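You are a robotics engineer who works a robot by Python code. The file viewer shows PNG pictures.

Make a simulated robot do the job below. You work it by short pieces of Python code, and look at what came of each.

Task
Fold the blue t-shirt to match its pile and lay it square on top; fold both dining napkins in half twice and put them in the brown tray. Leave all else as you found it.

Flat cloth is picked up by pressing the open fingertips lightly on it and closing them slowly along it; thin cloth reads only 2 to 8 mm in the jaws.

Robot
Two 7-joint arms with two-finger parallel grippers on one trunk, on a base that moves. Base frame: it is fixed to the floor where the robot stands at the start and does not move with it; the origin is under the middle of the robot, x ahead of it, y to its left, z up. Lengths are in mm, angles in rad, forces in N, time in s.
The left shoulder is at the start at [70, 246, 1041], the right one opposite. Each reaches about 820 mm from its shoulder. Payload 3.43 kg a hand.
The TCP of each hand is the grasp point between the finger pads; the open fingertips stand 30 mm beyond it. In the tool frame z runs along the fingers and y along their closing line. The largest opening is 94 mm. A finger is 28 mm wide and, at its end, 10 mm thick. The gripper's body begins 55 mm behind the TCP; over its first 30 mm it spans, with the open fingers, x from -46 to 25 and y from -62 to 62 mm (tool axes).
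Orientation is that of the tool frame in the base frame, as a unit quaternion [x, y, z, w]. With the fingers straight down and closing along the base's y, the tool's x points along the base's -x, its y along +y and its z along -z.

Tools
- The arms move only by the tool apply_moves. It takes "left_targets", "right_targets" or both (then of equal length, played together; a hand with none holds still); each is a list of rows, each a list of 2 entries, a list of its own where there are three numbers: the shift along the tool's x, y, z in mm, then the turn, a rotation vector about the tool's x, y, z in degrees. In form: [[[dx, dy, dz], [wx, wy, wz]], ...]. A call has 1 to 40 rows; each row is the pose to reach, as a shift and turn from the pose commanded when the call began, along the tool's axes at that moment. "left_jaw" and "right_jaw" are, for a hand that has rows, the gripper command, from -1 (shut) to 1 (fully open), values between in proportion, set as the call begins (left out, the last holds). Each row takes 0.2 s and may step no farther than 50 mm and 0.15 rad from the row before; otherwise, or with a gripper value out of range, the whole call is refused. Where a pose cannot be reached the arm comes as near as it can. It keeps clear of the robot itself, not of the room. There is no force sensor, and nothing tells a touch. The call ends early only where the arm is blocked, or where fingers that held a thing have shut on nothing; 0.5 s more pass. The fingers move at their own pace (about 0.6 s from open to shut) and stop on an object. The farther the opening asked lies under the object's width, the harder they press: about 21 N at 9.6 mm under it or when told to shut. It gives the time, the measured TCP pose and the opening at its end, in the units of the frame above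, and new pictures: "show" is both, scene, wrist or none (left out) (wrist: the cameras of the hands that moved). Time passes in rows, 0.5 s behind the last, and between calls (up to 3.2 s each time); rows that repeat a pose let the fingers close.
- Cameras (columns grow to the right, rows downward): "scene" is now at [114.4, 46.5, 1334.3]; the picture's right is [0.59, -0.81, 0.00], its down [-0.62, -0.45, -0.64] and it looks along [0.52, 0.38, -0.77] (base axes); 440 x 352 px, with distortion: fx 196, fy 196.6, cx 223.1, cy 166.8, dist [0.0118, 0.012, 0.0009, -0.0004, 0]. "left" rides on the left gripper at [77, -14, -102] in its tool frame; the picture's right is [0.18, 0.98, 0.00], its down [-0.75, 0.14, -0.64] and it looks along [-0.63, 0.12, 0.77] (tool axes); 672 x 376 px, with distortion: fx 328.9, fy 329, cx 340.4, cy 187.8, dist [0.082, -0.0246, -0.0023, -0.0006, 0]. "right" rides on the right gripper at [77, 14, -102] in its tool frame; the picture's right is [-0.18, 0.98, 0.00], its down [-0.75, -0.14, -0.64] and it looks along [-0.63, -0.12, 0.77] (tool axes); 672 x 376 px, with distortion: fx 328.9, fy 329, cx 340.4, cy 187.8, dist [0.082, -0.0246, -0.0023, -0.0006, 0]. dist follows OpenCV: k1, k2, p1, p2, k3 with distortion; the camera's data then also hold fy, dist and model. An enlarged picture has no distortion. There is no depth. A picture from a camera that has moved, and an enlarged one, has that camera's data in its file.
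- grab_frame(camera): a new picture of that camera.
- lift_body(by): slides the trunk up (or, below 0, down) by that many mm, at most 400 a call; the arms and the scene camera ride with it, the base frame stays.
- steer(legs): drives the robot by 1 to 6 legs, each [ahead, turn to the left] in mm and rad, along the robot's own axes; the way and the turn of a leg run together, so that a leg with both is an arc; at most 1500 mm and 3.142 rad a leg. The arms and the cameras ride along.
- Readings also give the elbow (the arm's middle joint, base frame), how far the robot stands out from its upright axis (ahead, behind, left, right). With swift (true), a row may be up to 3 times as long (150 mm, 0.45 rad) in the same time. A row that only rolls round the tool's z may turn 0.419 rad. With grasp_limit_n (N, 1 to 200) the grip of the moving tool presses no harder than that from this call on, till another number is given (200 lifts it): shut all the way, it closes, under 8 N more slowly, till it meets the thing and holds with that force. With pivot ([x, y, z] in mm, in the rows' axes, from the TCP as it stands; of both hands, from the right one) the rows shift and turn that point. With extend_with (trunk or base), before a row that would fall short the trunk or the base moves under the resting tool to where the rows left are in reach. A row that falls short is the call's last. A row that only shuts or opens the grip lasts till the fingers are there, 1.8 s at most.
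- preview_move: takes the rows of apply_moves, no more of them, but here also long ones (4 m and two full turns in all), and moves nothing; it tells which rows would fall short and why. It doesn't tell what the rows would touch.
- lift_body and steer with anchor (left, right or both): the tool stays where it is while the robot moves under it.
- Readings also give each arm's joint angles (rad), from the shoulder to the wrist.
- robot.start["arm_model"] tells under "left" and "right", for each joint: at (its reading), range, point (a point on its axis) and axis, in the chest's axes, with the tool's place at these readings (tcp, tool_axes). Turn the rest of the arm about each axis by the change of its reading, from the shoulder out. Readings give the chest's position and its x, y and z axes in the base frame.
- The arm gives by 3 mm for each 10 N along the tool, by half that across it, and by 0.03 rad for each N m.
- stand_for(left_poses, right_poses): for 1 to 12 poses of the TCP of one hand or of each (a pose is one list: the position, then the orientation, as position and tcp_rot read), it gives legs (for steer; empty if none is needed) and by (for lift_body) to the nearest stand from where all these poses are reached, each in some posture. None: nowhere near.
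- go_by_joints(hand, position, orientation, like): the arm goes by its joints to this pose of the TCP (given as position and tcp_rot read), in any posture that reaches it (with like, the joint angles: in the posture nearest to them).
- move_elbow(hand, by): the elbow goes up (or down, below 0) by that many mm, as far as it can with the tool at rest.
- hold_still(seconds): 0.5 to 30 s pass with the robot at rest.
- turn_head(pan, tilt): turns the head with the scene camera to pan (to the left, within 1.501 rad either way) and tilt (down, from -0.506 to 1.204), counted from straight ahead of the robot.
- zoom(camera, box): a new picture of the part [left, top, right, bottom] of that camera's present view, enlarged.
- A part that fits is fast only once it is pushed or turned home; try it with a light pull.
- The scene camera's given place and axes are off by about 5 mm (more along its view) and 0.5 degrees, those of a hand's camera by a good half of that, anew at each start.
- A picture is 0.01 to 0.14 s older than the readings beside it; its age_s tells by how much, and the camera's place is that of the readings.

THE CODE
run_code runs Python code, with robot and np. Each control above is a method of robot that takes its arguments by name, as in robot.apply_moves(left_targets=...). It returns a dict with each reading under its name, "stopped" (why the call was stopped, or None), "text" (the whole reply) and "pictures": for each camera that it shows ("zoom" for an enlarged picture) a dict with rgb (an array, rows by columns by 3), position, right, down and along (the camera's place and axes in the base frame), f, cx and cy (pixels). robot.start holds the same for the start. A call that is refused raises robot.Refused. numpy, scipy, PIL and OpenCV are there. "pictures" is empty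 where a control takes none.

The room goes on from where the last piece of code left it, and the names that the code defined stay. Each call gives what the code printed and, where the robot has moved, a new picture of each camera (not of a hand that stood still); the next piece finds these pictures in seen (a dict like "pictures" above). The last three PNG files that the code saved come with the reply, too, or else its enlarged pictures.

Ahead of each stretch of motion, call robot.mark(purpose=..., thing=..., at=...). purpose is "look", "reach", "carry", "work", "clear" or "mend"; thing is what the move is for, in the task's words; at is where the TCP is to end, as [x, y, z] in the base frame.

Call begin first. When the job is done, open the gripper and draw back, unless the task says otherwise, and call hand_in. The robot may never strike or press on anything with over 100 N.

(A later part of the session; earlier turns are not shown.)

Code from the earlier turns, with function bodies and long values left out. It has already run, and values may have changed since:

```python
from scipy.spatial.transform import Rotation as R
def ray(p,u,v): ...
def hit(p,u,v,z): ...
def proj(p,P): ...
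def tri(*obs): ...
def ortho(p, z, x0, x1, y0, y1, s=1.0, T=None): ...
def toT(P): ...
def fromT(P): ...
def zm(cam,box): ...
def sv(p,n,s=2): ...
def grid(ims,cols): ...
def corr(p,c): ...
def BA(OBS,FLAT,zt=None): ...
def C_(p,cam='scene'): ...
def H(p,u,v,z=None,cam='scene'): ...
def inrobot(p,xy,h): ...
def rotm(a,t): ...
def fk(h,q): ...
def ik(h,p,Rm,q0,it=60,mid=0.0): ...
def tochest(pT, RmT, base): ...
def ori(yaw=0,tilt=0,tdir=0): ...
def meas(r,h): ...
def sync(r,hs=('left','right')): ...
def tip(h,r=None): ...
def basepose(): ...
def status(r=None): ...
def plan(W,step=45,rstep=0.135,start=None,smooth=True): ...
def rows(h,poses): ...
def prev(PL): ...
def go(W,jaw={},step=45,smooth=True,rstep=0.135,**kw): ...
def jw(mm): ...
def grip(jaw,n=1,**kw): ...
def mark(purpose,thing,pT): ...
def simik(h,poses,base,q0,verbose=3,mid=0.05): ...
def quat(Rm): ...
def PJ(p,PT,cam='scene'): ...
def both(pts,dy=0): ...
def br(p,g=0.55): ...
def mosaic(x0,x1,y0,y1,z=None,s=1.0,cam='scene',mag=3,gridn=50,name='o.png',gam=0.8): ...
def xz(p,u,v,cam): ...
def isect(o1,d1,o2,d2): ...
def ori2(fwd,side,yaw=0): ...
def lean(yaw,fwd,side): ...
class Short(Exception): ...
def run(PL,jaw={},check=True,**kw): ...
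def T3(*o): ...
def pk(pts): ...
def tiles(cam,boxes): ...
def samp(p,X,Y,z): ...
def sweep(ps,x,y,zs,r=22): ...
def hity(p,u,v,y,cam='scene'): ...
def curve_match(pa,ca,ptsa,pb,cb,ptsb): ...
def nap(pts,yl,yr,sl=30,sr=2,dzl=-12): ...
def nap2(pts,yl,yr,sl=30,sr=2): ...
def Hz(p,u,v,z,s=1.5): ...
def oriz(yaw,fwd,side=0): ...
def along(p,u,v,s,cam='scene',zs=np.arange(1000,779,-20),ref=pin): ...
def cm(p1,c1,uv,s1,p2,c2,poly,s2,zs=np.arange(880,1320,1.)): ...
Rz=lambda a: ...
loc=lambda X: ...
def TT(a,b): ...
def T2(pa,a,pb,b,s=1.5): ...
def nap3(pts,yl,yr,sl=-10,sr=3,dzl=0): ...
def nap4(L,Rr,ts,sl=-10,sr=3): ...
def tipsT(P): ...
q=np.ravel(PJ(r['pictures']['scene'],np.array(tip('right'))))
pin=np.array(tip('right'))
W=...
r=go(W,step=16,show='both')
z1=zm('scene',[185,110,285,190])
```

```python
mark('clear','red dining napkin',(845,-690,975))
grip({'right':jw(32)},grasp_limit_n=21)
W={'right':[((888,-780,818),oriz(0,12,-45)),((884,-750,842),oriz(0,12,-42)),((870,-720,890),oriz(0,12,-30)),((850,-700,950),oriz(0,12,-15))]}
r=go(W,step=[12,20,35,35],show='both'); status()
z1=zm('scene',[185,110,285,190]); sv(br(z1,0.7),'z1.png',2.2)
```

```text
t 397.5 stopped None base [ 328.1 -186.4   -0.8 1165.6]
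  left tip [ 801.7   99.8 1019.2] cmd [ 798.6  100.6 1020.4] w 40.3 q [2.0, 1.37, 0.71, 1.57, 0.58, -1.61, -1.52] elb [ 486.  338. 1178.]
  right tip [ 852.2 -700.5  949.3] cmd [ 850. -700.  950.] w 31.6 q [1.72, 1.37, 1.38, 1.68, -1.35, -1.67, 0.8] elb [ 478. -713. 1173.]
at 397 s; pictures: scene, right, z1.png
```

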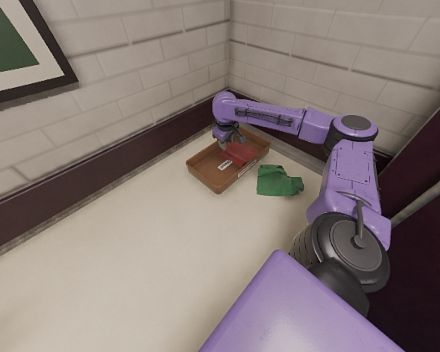

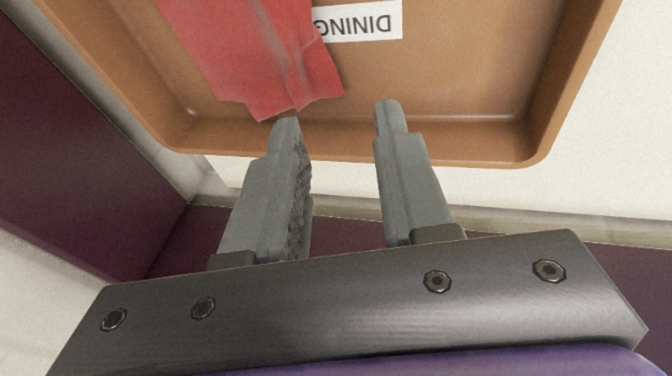

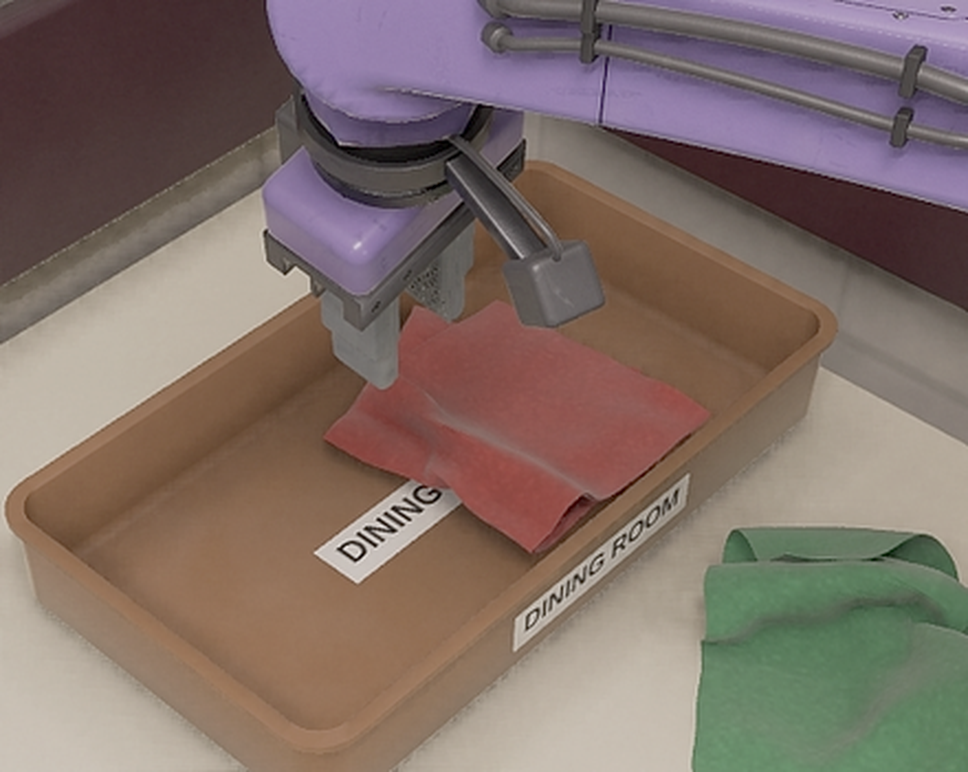

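```python
zr=zm('right',[130,0,380,140]); sv(br(zr,1.0),'zr.png',1.6)
z1=zm('scene',[212,135,264,177]); sv(br(z1,0.7),'z1.png',2.2)
mosaic(760,1030,-1000,-700,z=790,s=0.5,name='o.png')
```

```text
at 397 s; pictures: zr.png, z1.png, o.png
```

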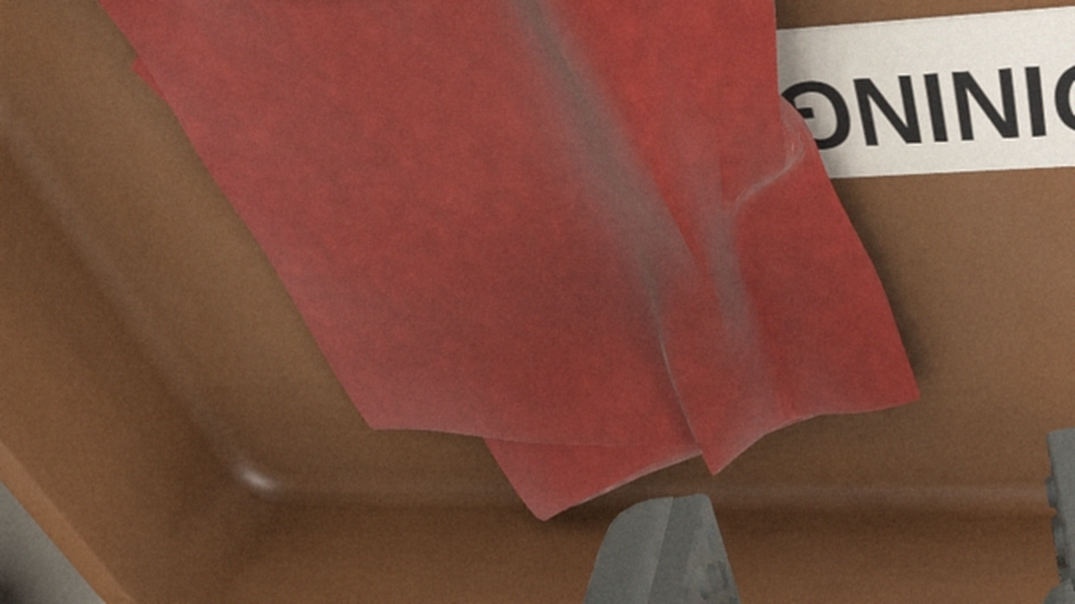

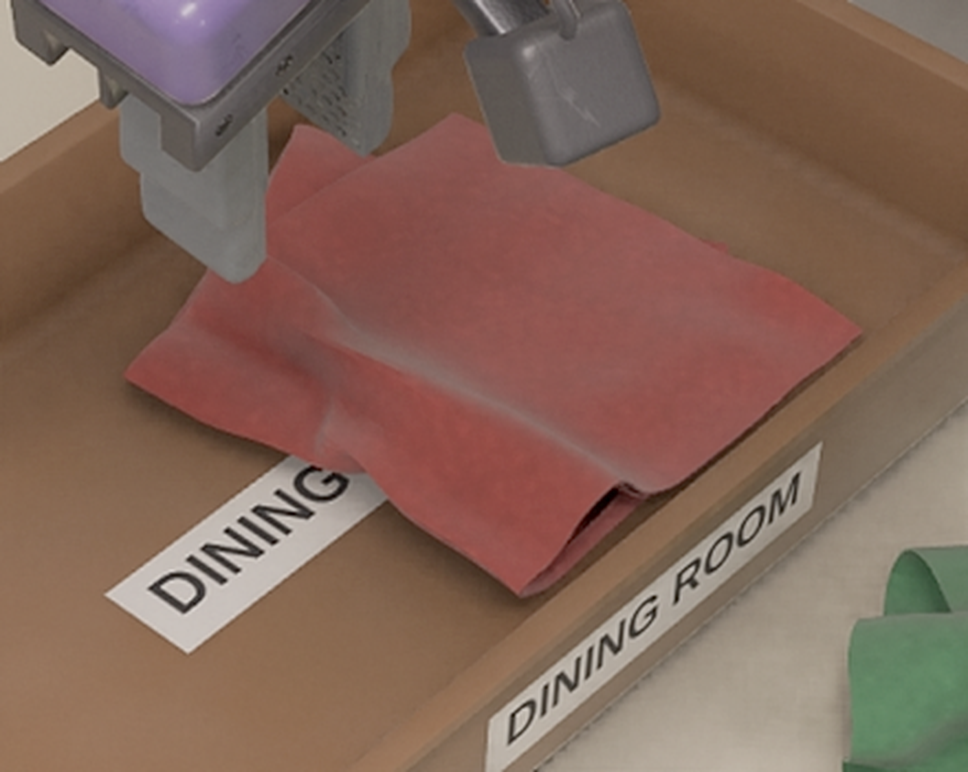

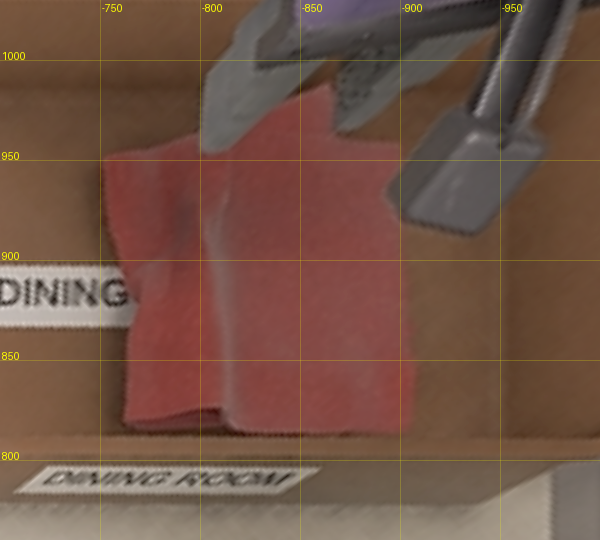

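```python
for nm,uv,z in [('bot far',(545,520),789),('top far',(372,428),789),('bot near',(135,65),787),('centre',(919,400),792),('pleat far',(714,474),797),('notch',(778,95),790)]:
    print(nm,np.round(H(zr,uv[0]/1.6,uv[1]/1.6,z,'right')))
def TS(a,b): 
    X,e=T3((zr,'right',a[0]/1.6,a[1]/1.6),(z1,'scene',b[0]/2.2,b[1]/2.2)); return np.round(X),e
print(TS((545,520),(297,125)),TS((372,428),(453,113)),TS((135,65),(722,245)),TS((919,400),(125,378)))
print(Hz(z1,861,331,790,2.2),Hz(z1,523,597,789,2.2))
```

```text
bot far [ 993. -864.  789.]
top far [ 961. -902.  789.]
bot near [ 867. -911.  787.]
centre [ 952. -751.  792.]
pleat far [ 969. -805.  797.]
notch [ 881. -767.  790.]
(array([ 975., -849.,  807.]), [1.0, 1.0]) (array([ 951., -891.,  800.]), [1.2, 1.2]) (array([ 869., -915.,  781.]), [0.6, 0.6]) (array([ 949., -750.,  792.]), [1.7, 1.7])
[ 813. -903.  790.] [ 817. -763.  789.]
at 397 s; pictures: none, as the robot has not moved
```

```python
W={'right':[((850,-800,925),oriz(0,18,-6)),((850,-882,860),oriz(0,22,0)),((850,-884,838),oriz(0,22,0))]}
mark('mend','red dining napkin',(839,-884,866))
r=go(W,jaw={'right':jw(56)},step=35,show='both'); status()
zr=zm('right',[100,0,560,258]); sv(br(zr,1.0),'zr.png',1.8)
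```

```text
t 400.1 stopped None base [ 328.  -186.4   -0.8 1161.2]
  left tip [ 801.7   99.9 1019.2] cmd [ 798.6  100.6 1020.4] w 40.3 q [2.02, 1.37, 0.7, 1.57, 0.58, -1.61, -1.51] elb [ 484.  338. 1174.]
  right tip [ 852.4 -883.9  836.7] cmd [ 850. -884.  838.] w 55.5 q [1.42, 1.25, 1.32, 0.79, -0.79, -1.1, -0.32] elb [ 505. -701. 1136.]
at 400 s; pictures: scene, right, zr.png
```

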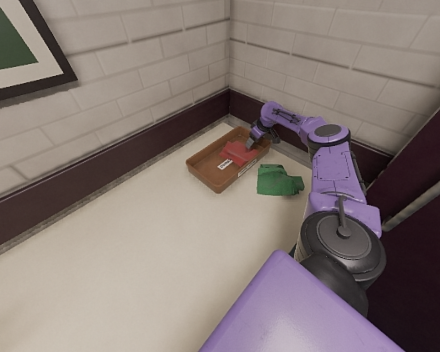

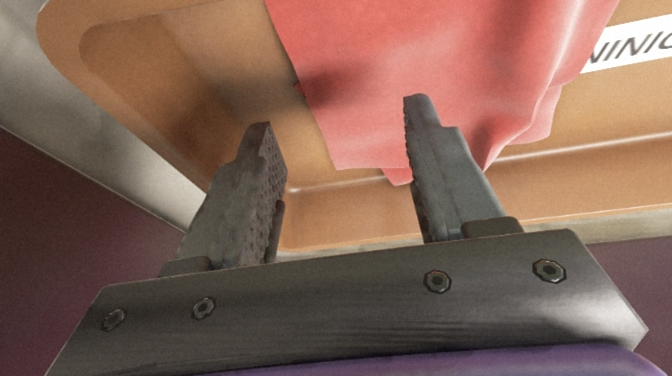

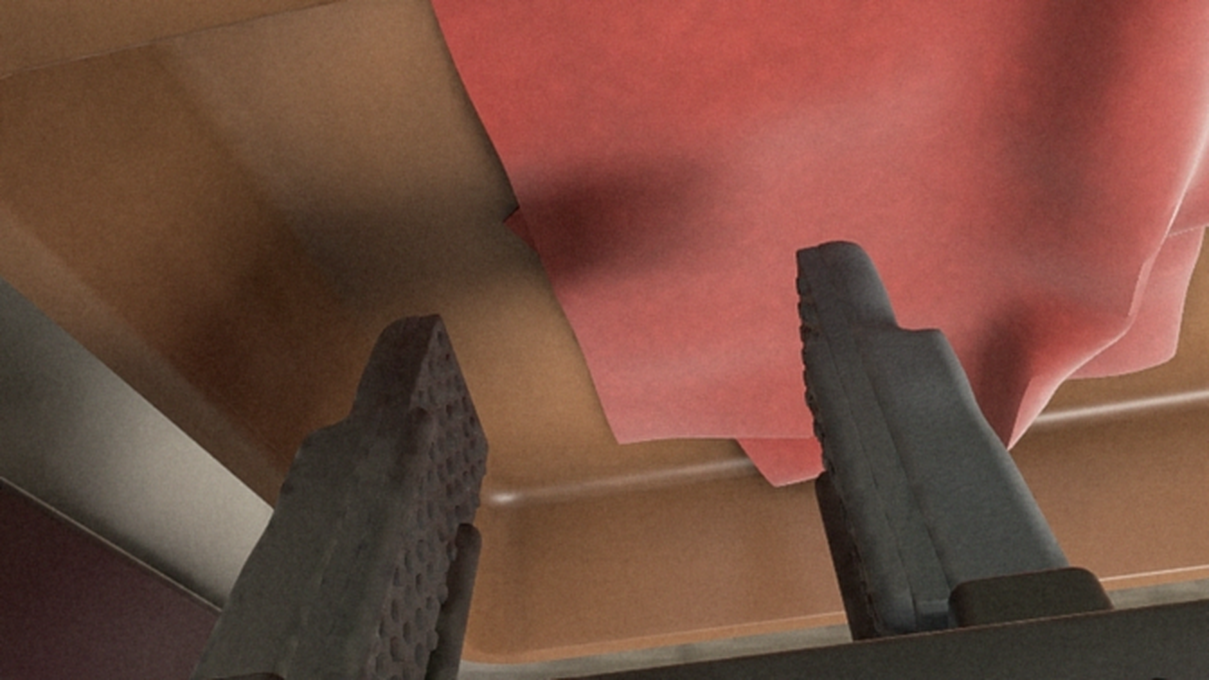

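```python
zr_e=zr
for nm,uv,z in [('poke',(504,220),787),('edge0',(432,0),789),('edge1',(520,205),790),('topfar',(619,444),793),('botfar',(775,487),805),('floor corner',(505,497),785),('floor r',(270,190),785)]:
    print(nm,np.round(H(zr_e,uv[0]/1.8,uv[1]/1.8,z,'right')))
z2=zm('scene',[212,135,264,177]); sv(br(z2,0.7),'z1.png',2.2)
# label corner (floor height) from the scene and hand cameras
print('label',T3((seen['right'],'right',580,73),(z2,'scene',290/2.2,457/2.2)))
```

```text
poke [ 865. -911.  787.]
edge0 [ 815. -908.  789.]
edge1 [ 859. -906.  790.]
topfar [ 951. -903.  793.]
botfar [ 969. -859.  805.]
floor corner [ 987. -948.  785.]
floor r [ 848. -955.  785.]
label (array([ 890.8, -753.9,  792.5]), [0.3, 0.3])
at 400 s; pictures: z1.png
```

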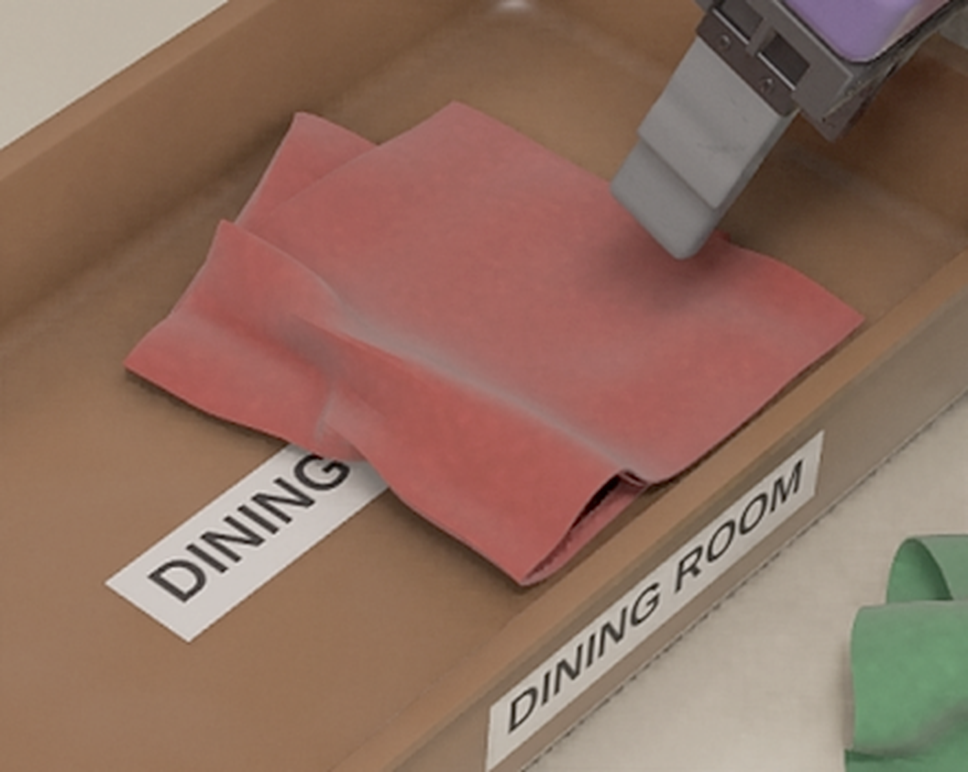

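```python
mark('mend','red dining napkin',(826,-888,817))
r=go({'right':[((836,-888,808),None),((836,-888,790),None)]},step=[20,7],show='both'); status()
zr=zm('right',[100,0,560,258]); sv(br(zr,1.0),'zr.png',1.5)
```

```text
t 401.6 stopped None base [ 327.5 -185.7   -0.8 1161.3]
  left tip [ 801.3  100.5 1019.2] cmd [ 798.6  100.6 1020.4] w 40.3 q [2.02, 1.37, 0.7, 1.57, 0.58, -1.61, -1.51] elb [ 484.  338. 1174.]
  right tip [ 838.3 -888.   791. ] cmd [ 836. -888.  790.] w 55.5 q [1.29, 1.22, 1.31, 0.72, -0.68, -1.0, -0.46] elb [ 511. -697. 1119.]
at 402 s; pictures: scene, right, zr.png
```

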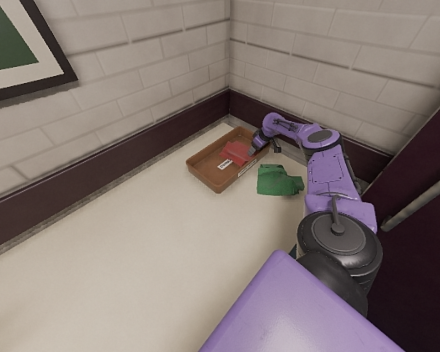

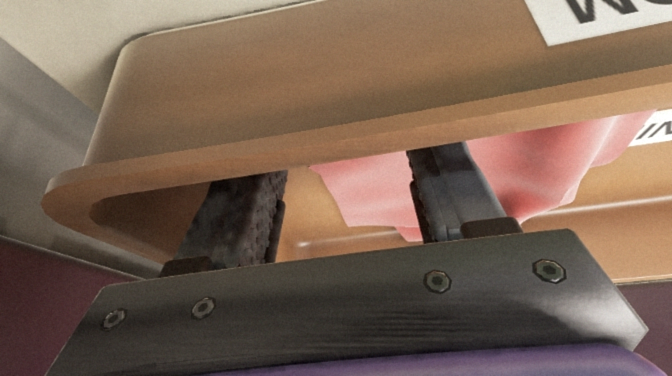

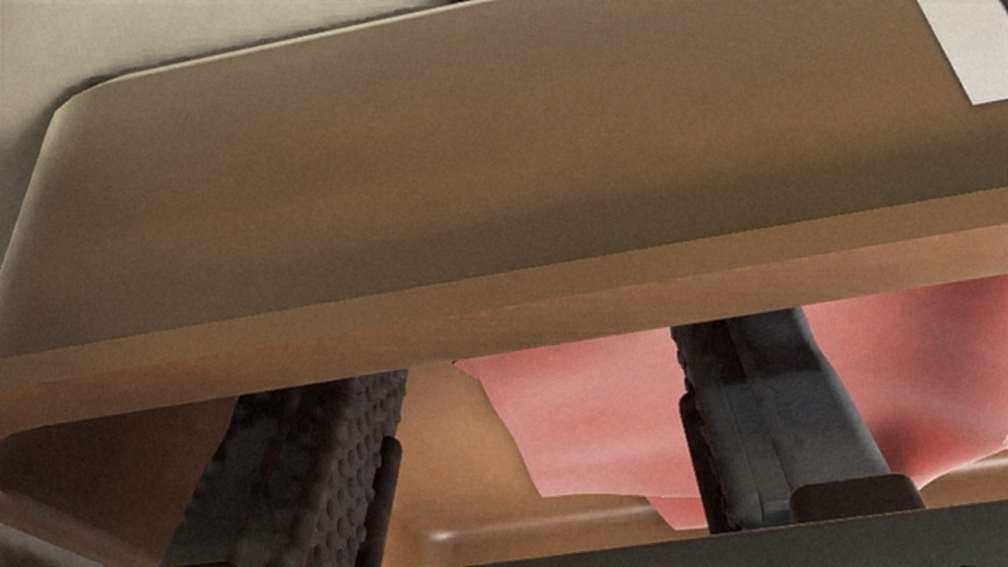

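```python
mark('mend','red dining napkin',(825,-872,818))
r=go({'right':[((835,-886,796),None),((834,-872,796),None),((834,-872,790.5),None)]},step=[8,16,6],smooth=False); status()
r=grip({'right':-1},grasp_limit_n=7.5,show='none'); status()
```

```text
t 402.5 stopped None base [ 327.5 -185.8   -0.8 1161.3]
  left tip [ 801.3  100.4 1019.5] cmd [ 798.6  100.6 1020.4] w 40.3 q [2.02, 1.37, 0.7, 1.57, 0.58, -1.61, -1.51] elb [ 484.  338. 1174.]
  right tip [ 836.1 -871.9  791.1] cmd [ 834.  -872.   790.5] w 55.5 q [1.34, 1.28, 1.27, 0.87, -0.77, -0.94, -0.37] elb [ 496. -704. 1128.]
t 406.4 stopped None base [ 327.3 -185.6   -0.8 1161.2]
  left tip [ 800.8  100.9 1019.4] cmd [ 798.6  100.6 1020.4] w 40.3 q [2.02, 1.37, 0.7, 1.57, 0.58, -1.61, -1.51] elb [ 484.  338. 1174.]
  right tip [ 836.4 -871.6  791.3] cmd [ 834.  -872.   790.5] w 13.0 q [1.35, 1.28, 1.26, 0.88, -0.78, -0.93, -0.37] elb [ 495. -705. 1128.]
at 406 s; pictures: scene, right
```

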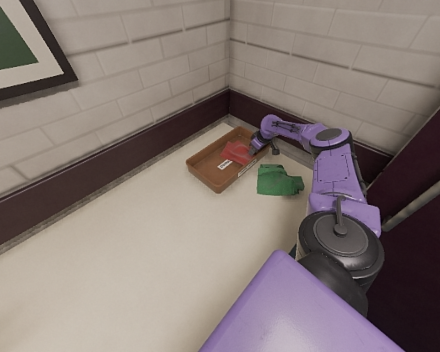

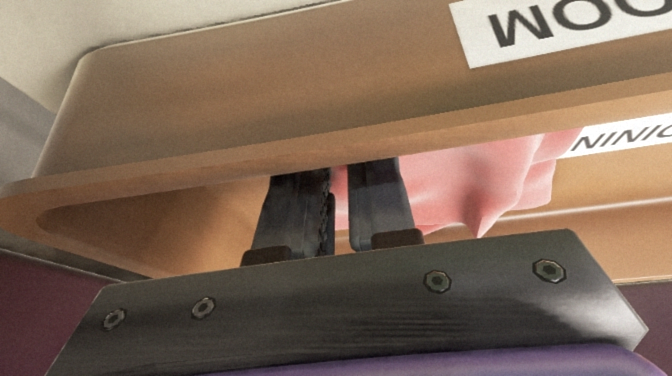

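```python
z2=zm('scene',[215,132,275,180]); sv(br(z2,0.7),'z1.png',2.2)
zr=zm('right',[200,100,560,300]); sv(br(zr,1.0),'zr.png',1.3)
```

```text
at 406 s; pictures: z1.png, zr.png
```

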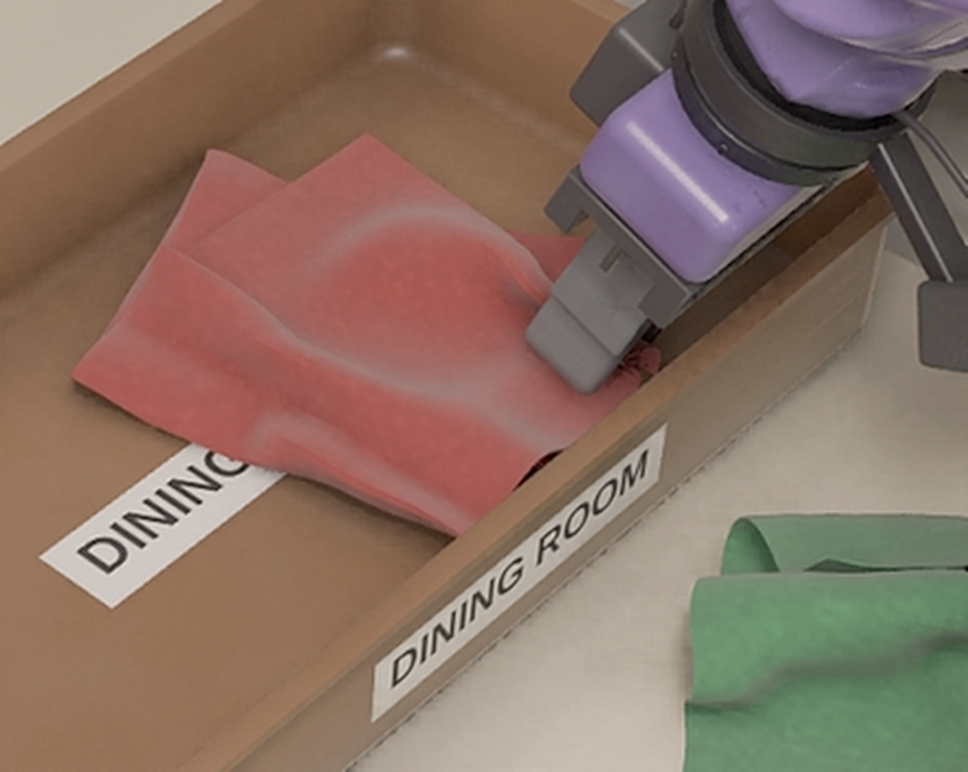

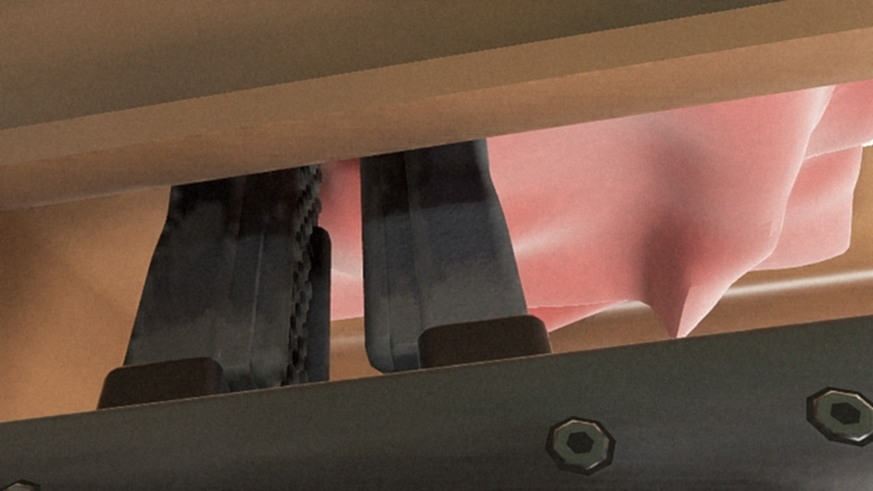

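```python
r=grip({'right':-1},grasp_limit_n=12); print(r['right_width'])
mark('mend','red dining napkin',(828,-865,868))
r=go({'right':[((838,-866,840),None)]},step=14,show='none'); status()
z2=zm('scene',[215,128,275,176]); sv(br(z2,0.7),'z1.png',2.2)
zr=zm('right',[150,0,560,230]); sv(br(zr,1.0),'zr.png',1.5)
```

```text
12.4
t 408.3 stopped None base [ 327.9 -186.3   -0.8 1161.1]
  left tip [ 801.6  100.3 1019.2] cmd [ 798.6  100.6 1020.4] w 40.3 q [2.02, 1.37, 0.7, 1.57, 0.58, -1.61, -1.51] elb [ 484.  338. 1174.]
  right tip [ 840.  -865.9  838.7] cmd [ 838. -866.  840.] w 12.1 q [1.51, 1.36, 1.24, 1.0, -0.89, -1.04, -0.22] elb [ 478. -712. 1146.]
at 408 s; pictures: scene, right, z1.png, zr.png
```

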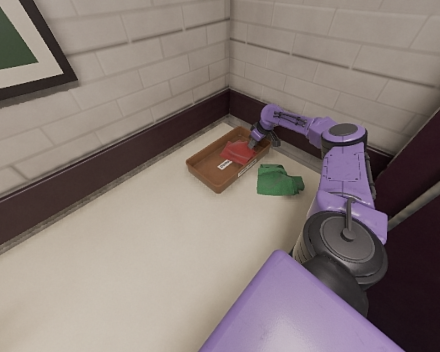

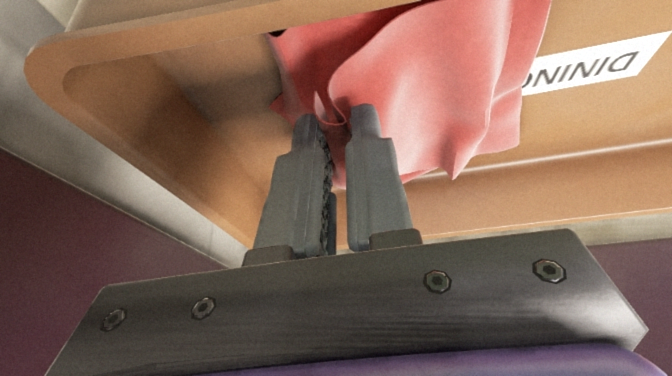

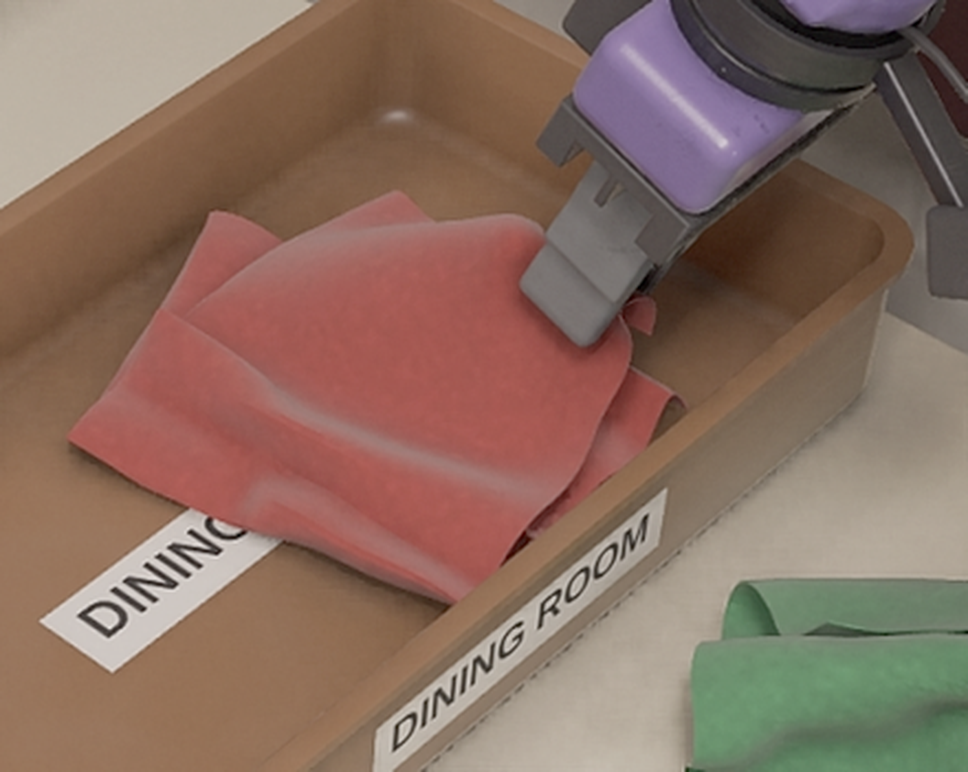

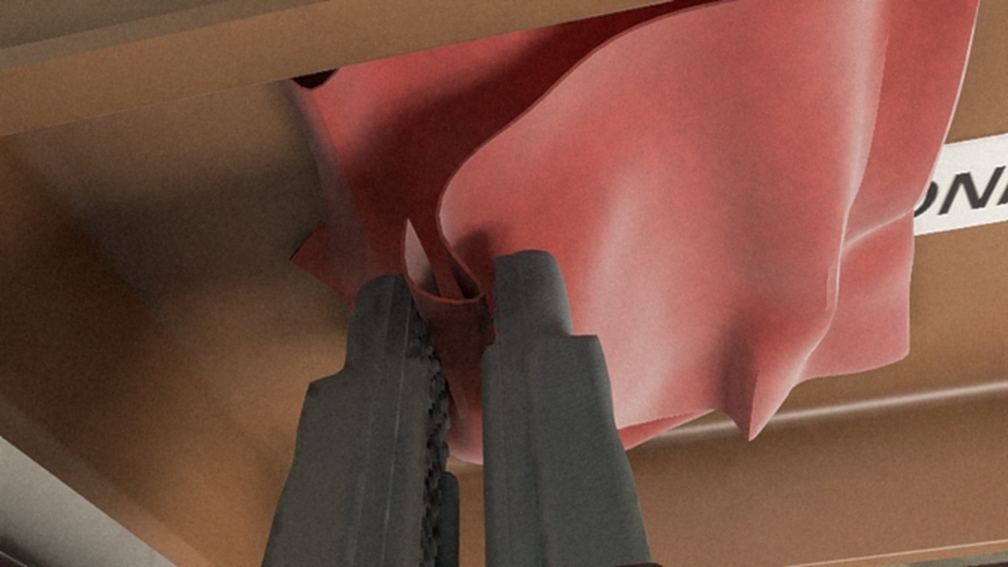

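```python
W={'right':[((842,-850,960),oriz(0,22)),((840,-800,1120),oriz(15,18)),((830,-680,1240),oriz(45,8)),((822,-450,1275),ori(80,10,-90)),((820,-290,1275),ori(90,20,-90))],
   'left':[((799,100,1020),None),((799,100,1020),None),((805,70,1015),None),((815,0,1010),None),((820,-60,1005),ori(-90,88,-90))]}
P=plan(W,step=40); pv=prev(P)
if 'every row is in reach' in pv['text']:
    mark('mend','red dining napkin',(820,-280,1303))
    r=go(W,step=40,grasp_limit_n=21,show='none'); status()
    mark('look','red dining napkin',(820,-280,1303))
    r=robot.turn_head(pan=0.0,tilt=0.75)
```

```text
22 rows: every row is in reach
t 413.9 stopped None base [ 328.1 -186.8   -0.8 1161.4]
  left tip [ 822.7  -59.5 1003.4] cmd [ 820.  -60. 1005.] w 40.3 q [1.83, 1.05, 0.81, 1.7, 0.72, -1.24, -1.84] elb [ 568.  297. 1183.]
  right tip [ 823.4 -288.8 1273. ] cmd [ 820. -290. 1275.] w 10.5 q [2.55, 0.02, 0.93, 0.99, 0.31, -2.61, 0.14] elb [ 571. -417. 1392.]
at 416 s; pictures: scene, right, left
```

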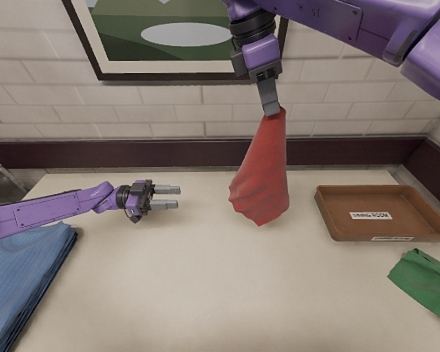

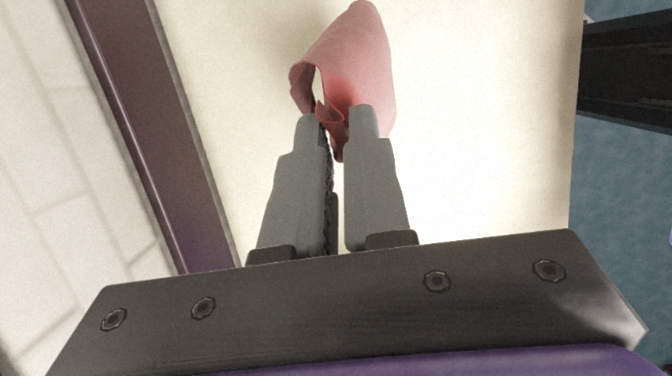

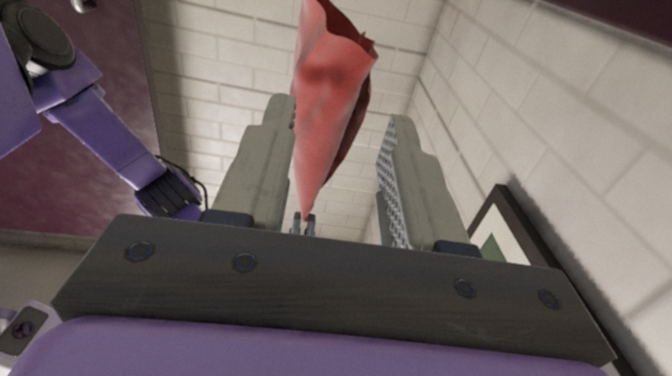

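```python
z1=zm('scene',[195,100,335,235]); sv(br(z1,0.7),'z1.png',2)
zl=zm('left',[260,0,420,150]); sv(br(zl,0.7),'zl.png',1.6)
zr=zm('right',[260,0,430,175]); sv(br(zr,0.9),'zr.png',1.6)
```

```text
at 419 s; pictures: z1.png, zl.png, zr.png
```

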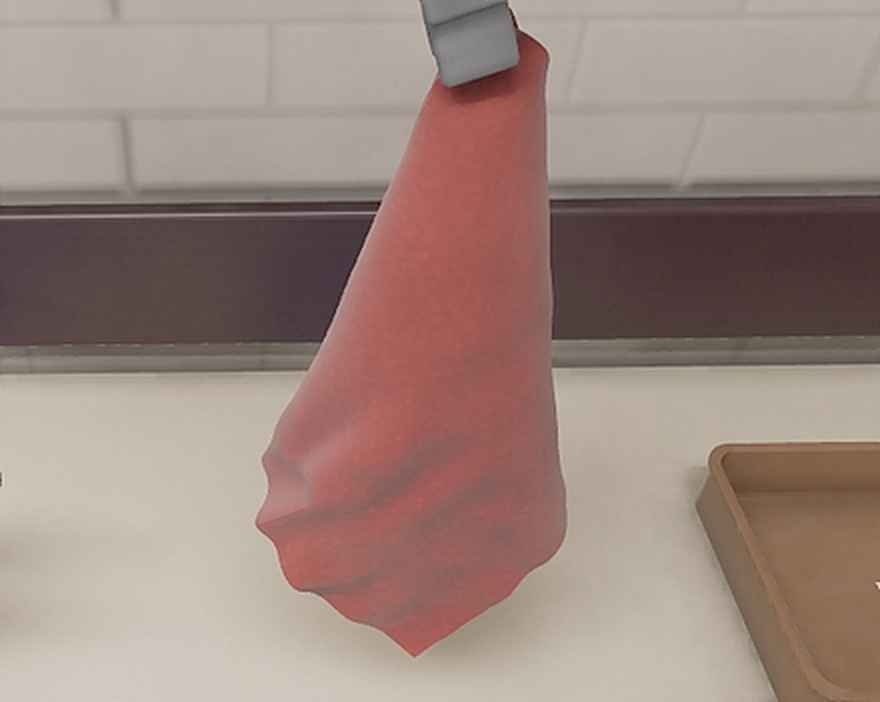

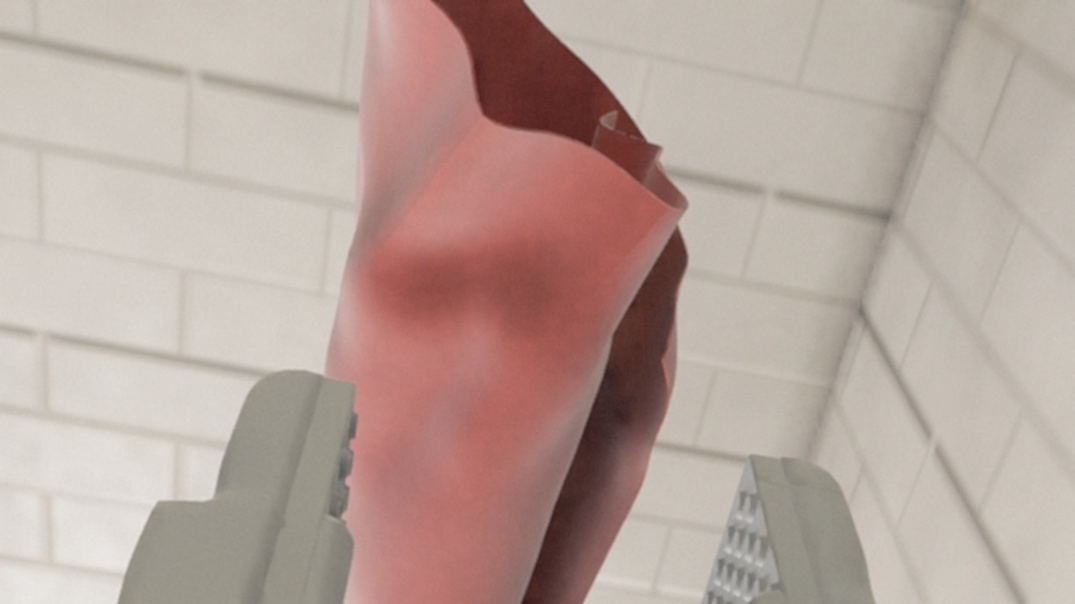

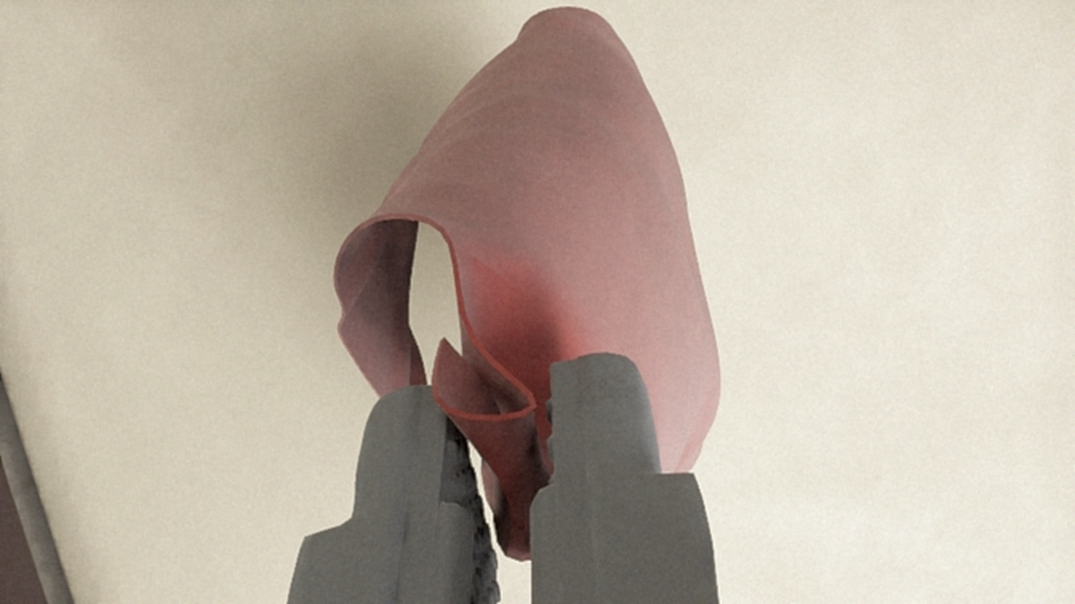

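```python
mark('mend','red dining napkin',(815,-265,1300))
Rm=R.from_euler('y',-25,degrees=True).as_matrix()@ori(90,35,90)
r=go({'right':[((825,-250,1280),Rm)]},show='none'); status()
robot.hold_still(seconds=1.5)
z1=zm('scene',[175,95,315,235]); sv(br(z1,0.7),'z1.png',2)
zl=zm('left',[260,0,440,170]); sv(br(zl,0.7),'zl.png',1.6)
zr=zm('right',[240,0,450,200]); sv(br(zr,0.9),'zr.png',1.4)
```

```text
t 422.1 stopped None base [ 328.1 -186.4   -0.8 1162. ]
  left tip [ 822.7  -58.9 1003.2] cmd [ 820.  -60. 1005.] w 40.3 q [1.82, 1.05, 0.81, 1.7, 0.72, -1.24, -1.84] elb [ 568.  297. 1183.]
  right tip [ 827.5 -250.9 1278.3] cmd [ 825. -250. 1280.] w 10.5 q [2.36, 0.78, 1.42, 1.7, -0.52, -1.38, -0.35] elb [ 554. -619. 1320.]
at 424 s; pictures: scene, right, z1.png, zl.png, zr.png
```

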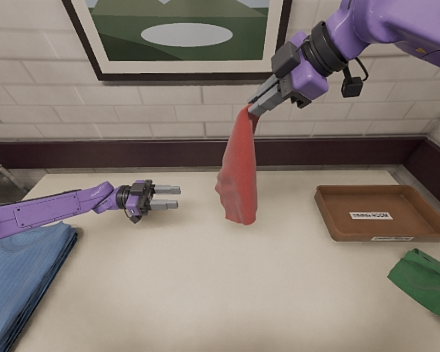

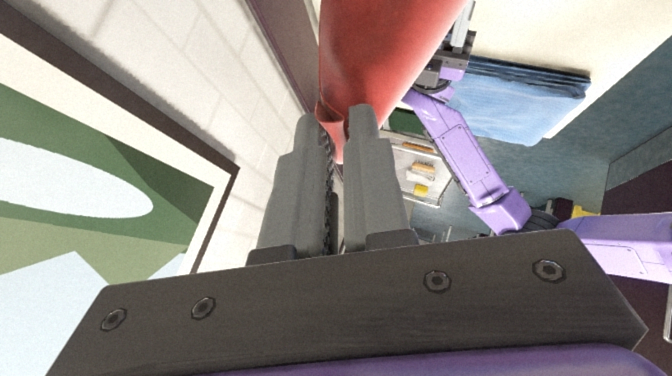

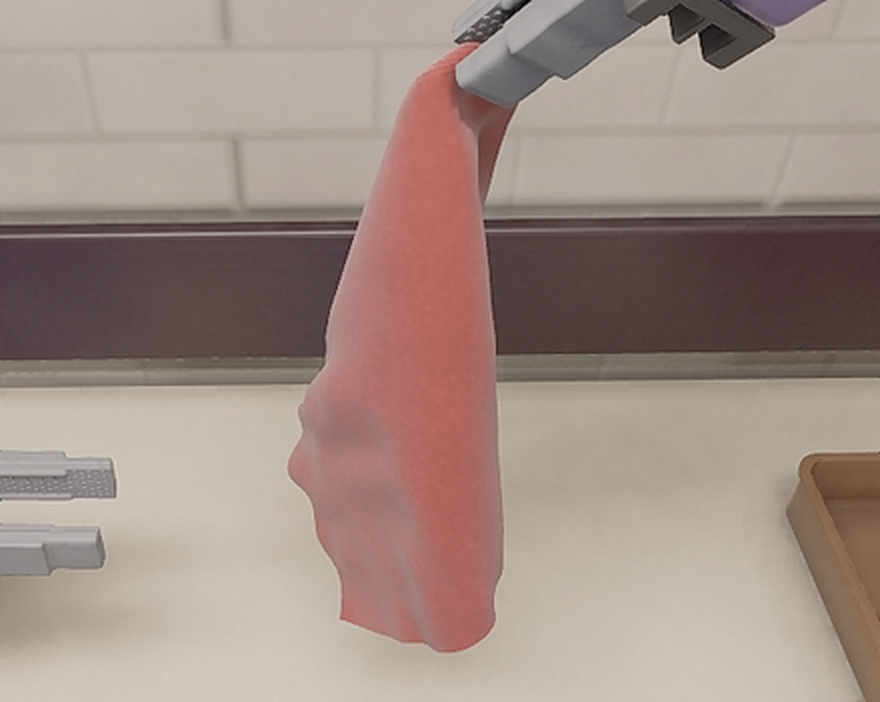

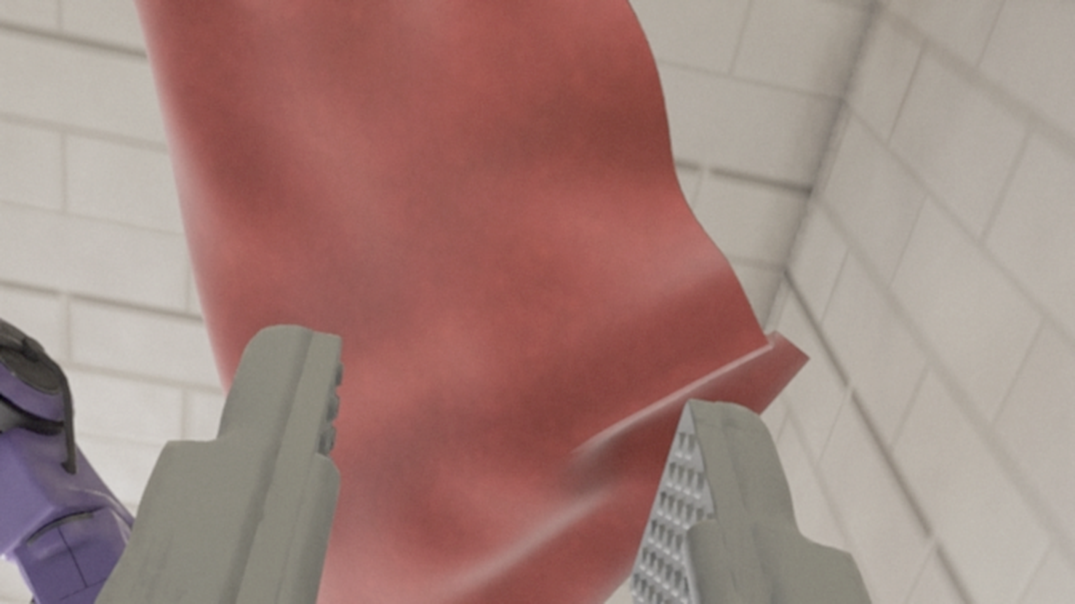

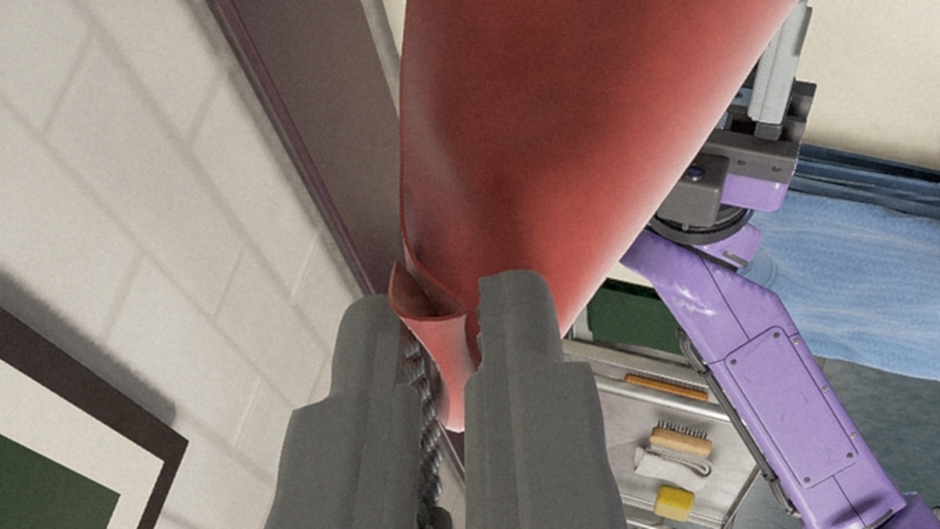

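```python
pin=np.array(tip('right'))+Rm@np.array([15,0,-15.]); print(pin)
for z in range(990,1110,15):
    X=H(zl,808/1.6,358/1.6,z,'left'); print(np.round(X),round(np.linalg.norm(X-pin)),np.round(np.ravel(PJ(z1,X))*2))
for yw,tp in [(60,(780,-260,1255)),(75,(770,-260,1250)),(90,(760,-260,1245))]:
    print(yw,end=' '); prev(plan({'right':[(tp,Rz(yw)@Rm)]}))
```

```text
[ 825.9 -271.8 1281.6]
[862. -77. 990.] 353 [151. 471.]
[ 876. -117. 1005.] 321 [214. 437.]
[ 890. -156. 1020.] 293 [277. 404.]
[ 905. -196. 1035.] 270 [340. 370.]
[ 919. -236. 1050.] 252 [402. 336.]
[ 933. -275. 1065.] 242 [465. 302.]
[ 947. -315. 1080.] 239 [528. 269.]
[ 961. -355. 1095.] 245 [590. 235.]
60 8 rows: every row is in reach
75 10 rows: every row is in reach
90 12 rows: every row is in reach
at 424 s; pictures: scene
```

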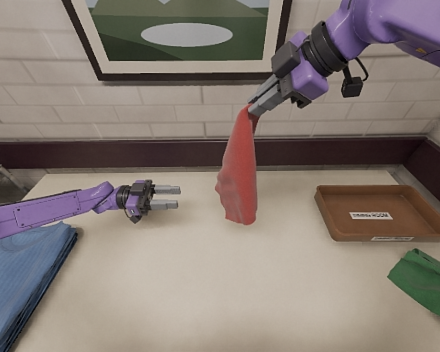

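```python
mark('mend','red dining napkin',(785,-270,1275))
r=go({'right':[((785,-260,1255),Rz(75)@Rm)],'left':[((750,-70,1020),None)]},show='none'); status()
robot.hold_still(seconds=2.0)
z1=zm('scene',[160,110,320,270]); sv(br(z1,0.7),'z1.png',2)
zl=zm('left',[240,0,450,200]); sv(br(zl,0.7),'zl.png',1.6)
```

```text
t 426.8 stopped None base [ 328.1 -186.3   -0.8 1160.8]
  left tip [ 753.2  -70.5 1019. ] cmd [ 750.  -70. 1020.] w 40.3 q [1.96, 1.26, 0.73, 2.01, 0.55, -1.06, -1.86] elb [ 513.  327. 1182.]
  right tip [ 787.4 -259.7 1253.4] cmd [ 785. -260. 1255.] w 10.2 q [2.05, 0.47, 1.57, 1.12, 0.44, -2.43, -1.12] elb [ 633. -541. 1287.]
at 429 s; pictures: scene, right, left, z1.png, zl.png
```

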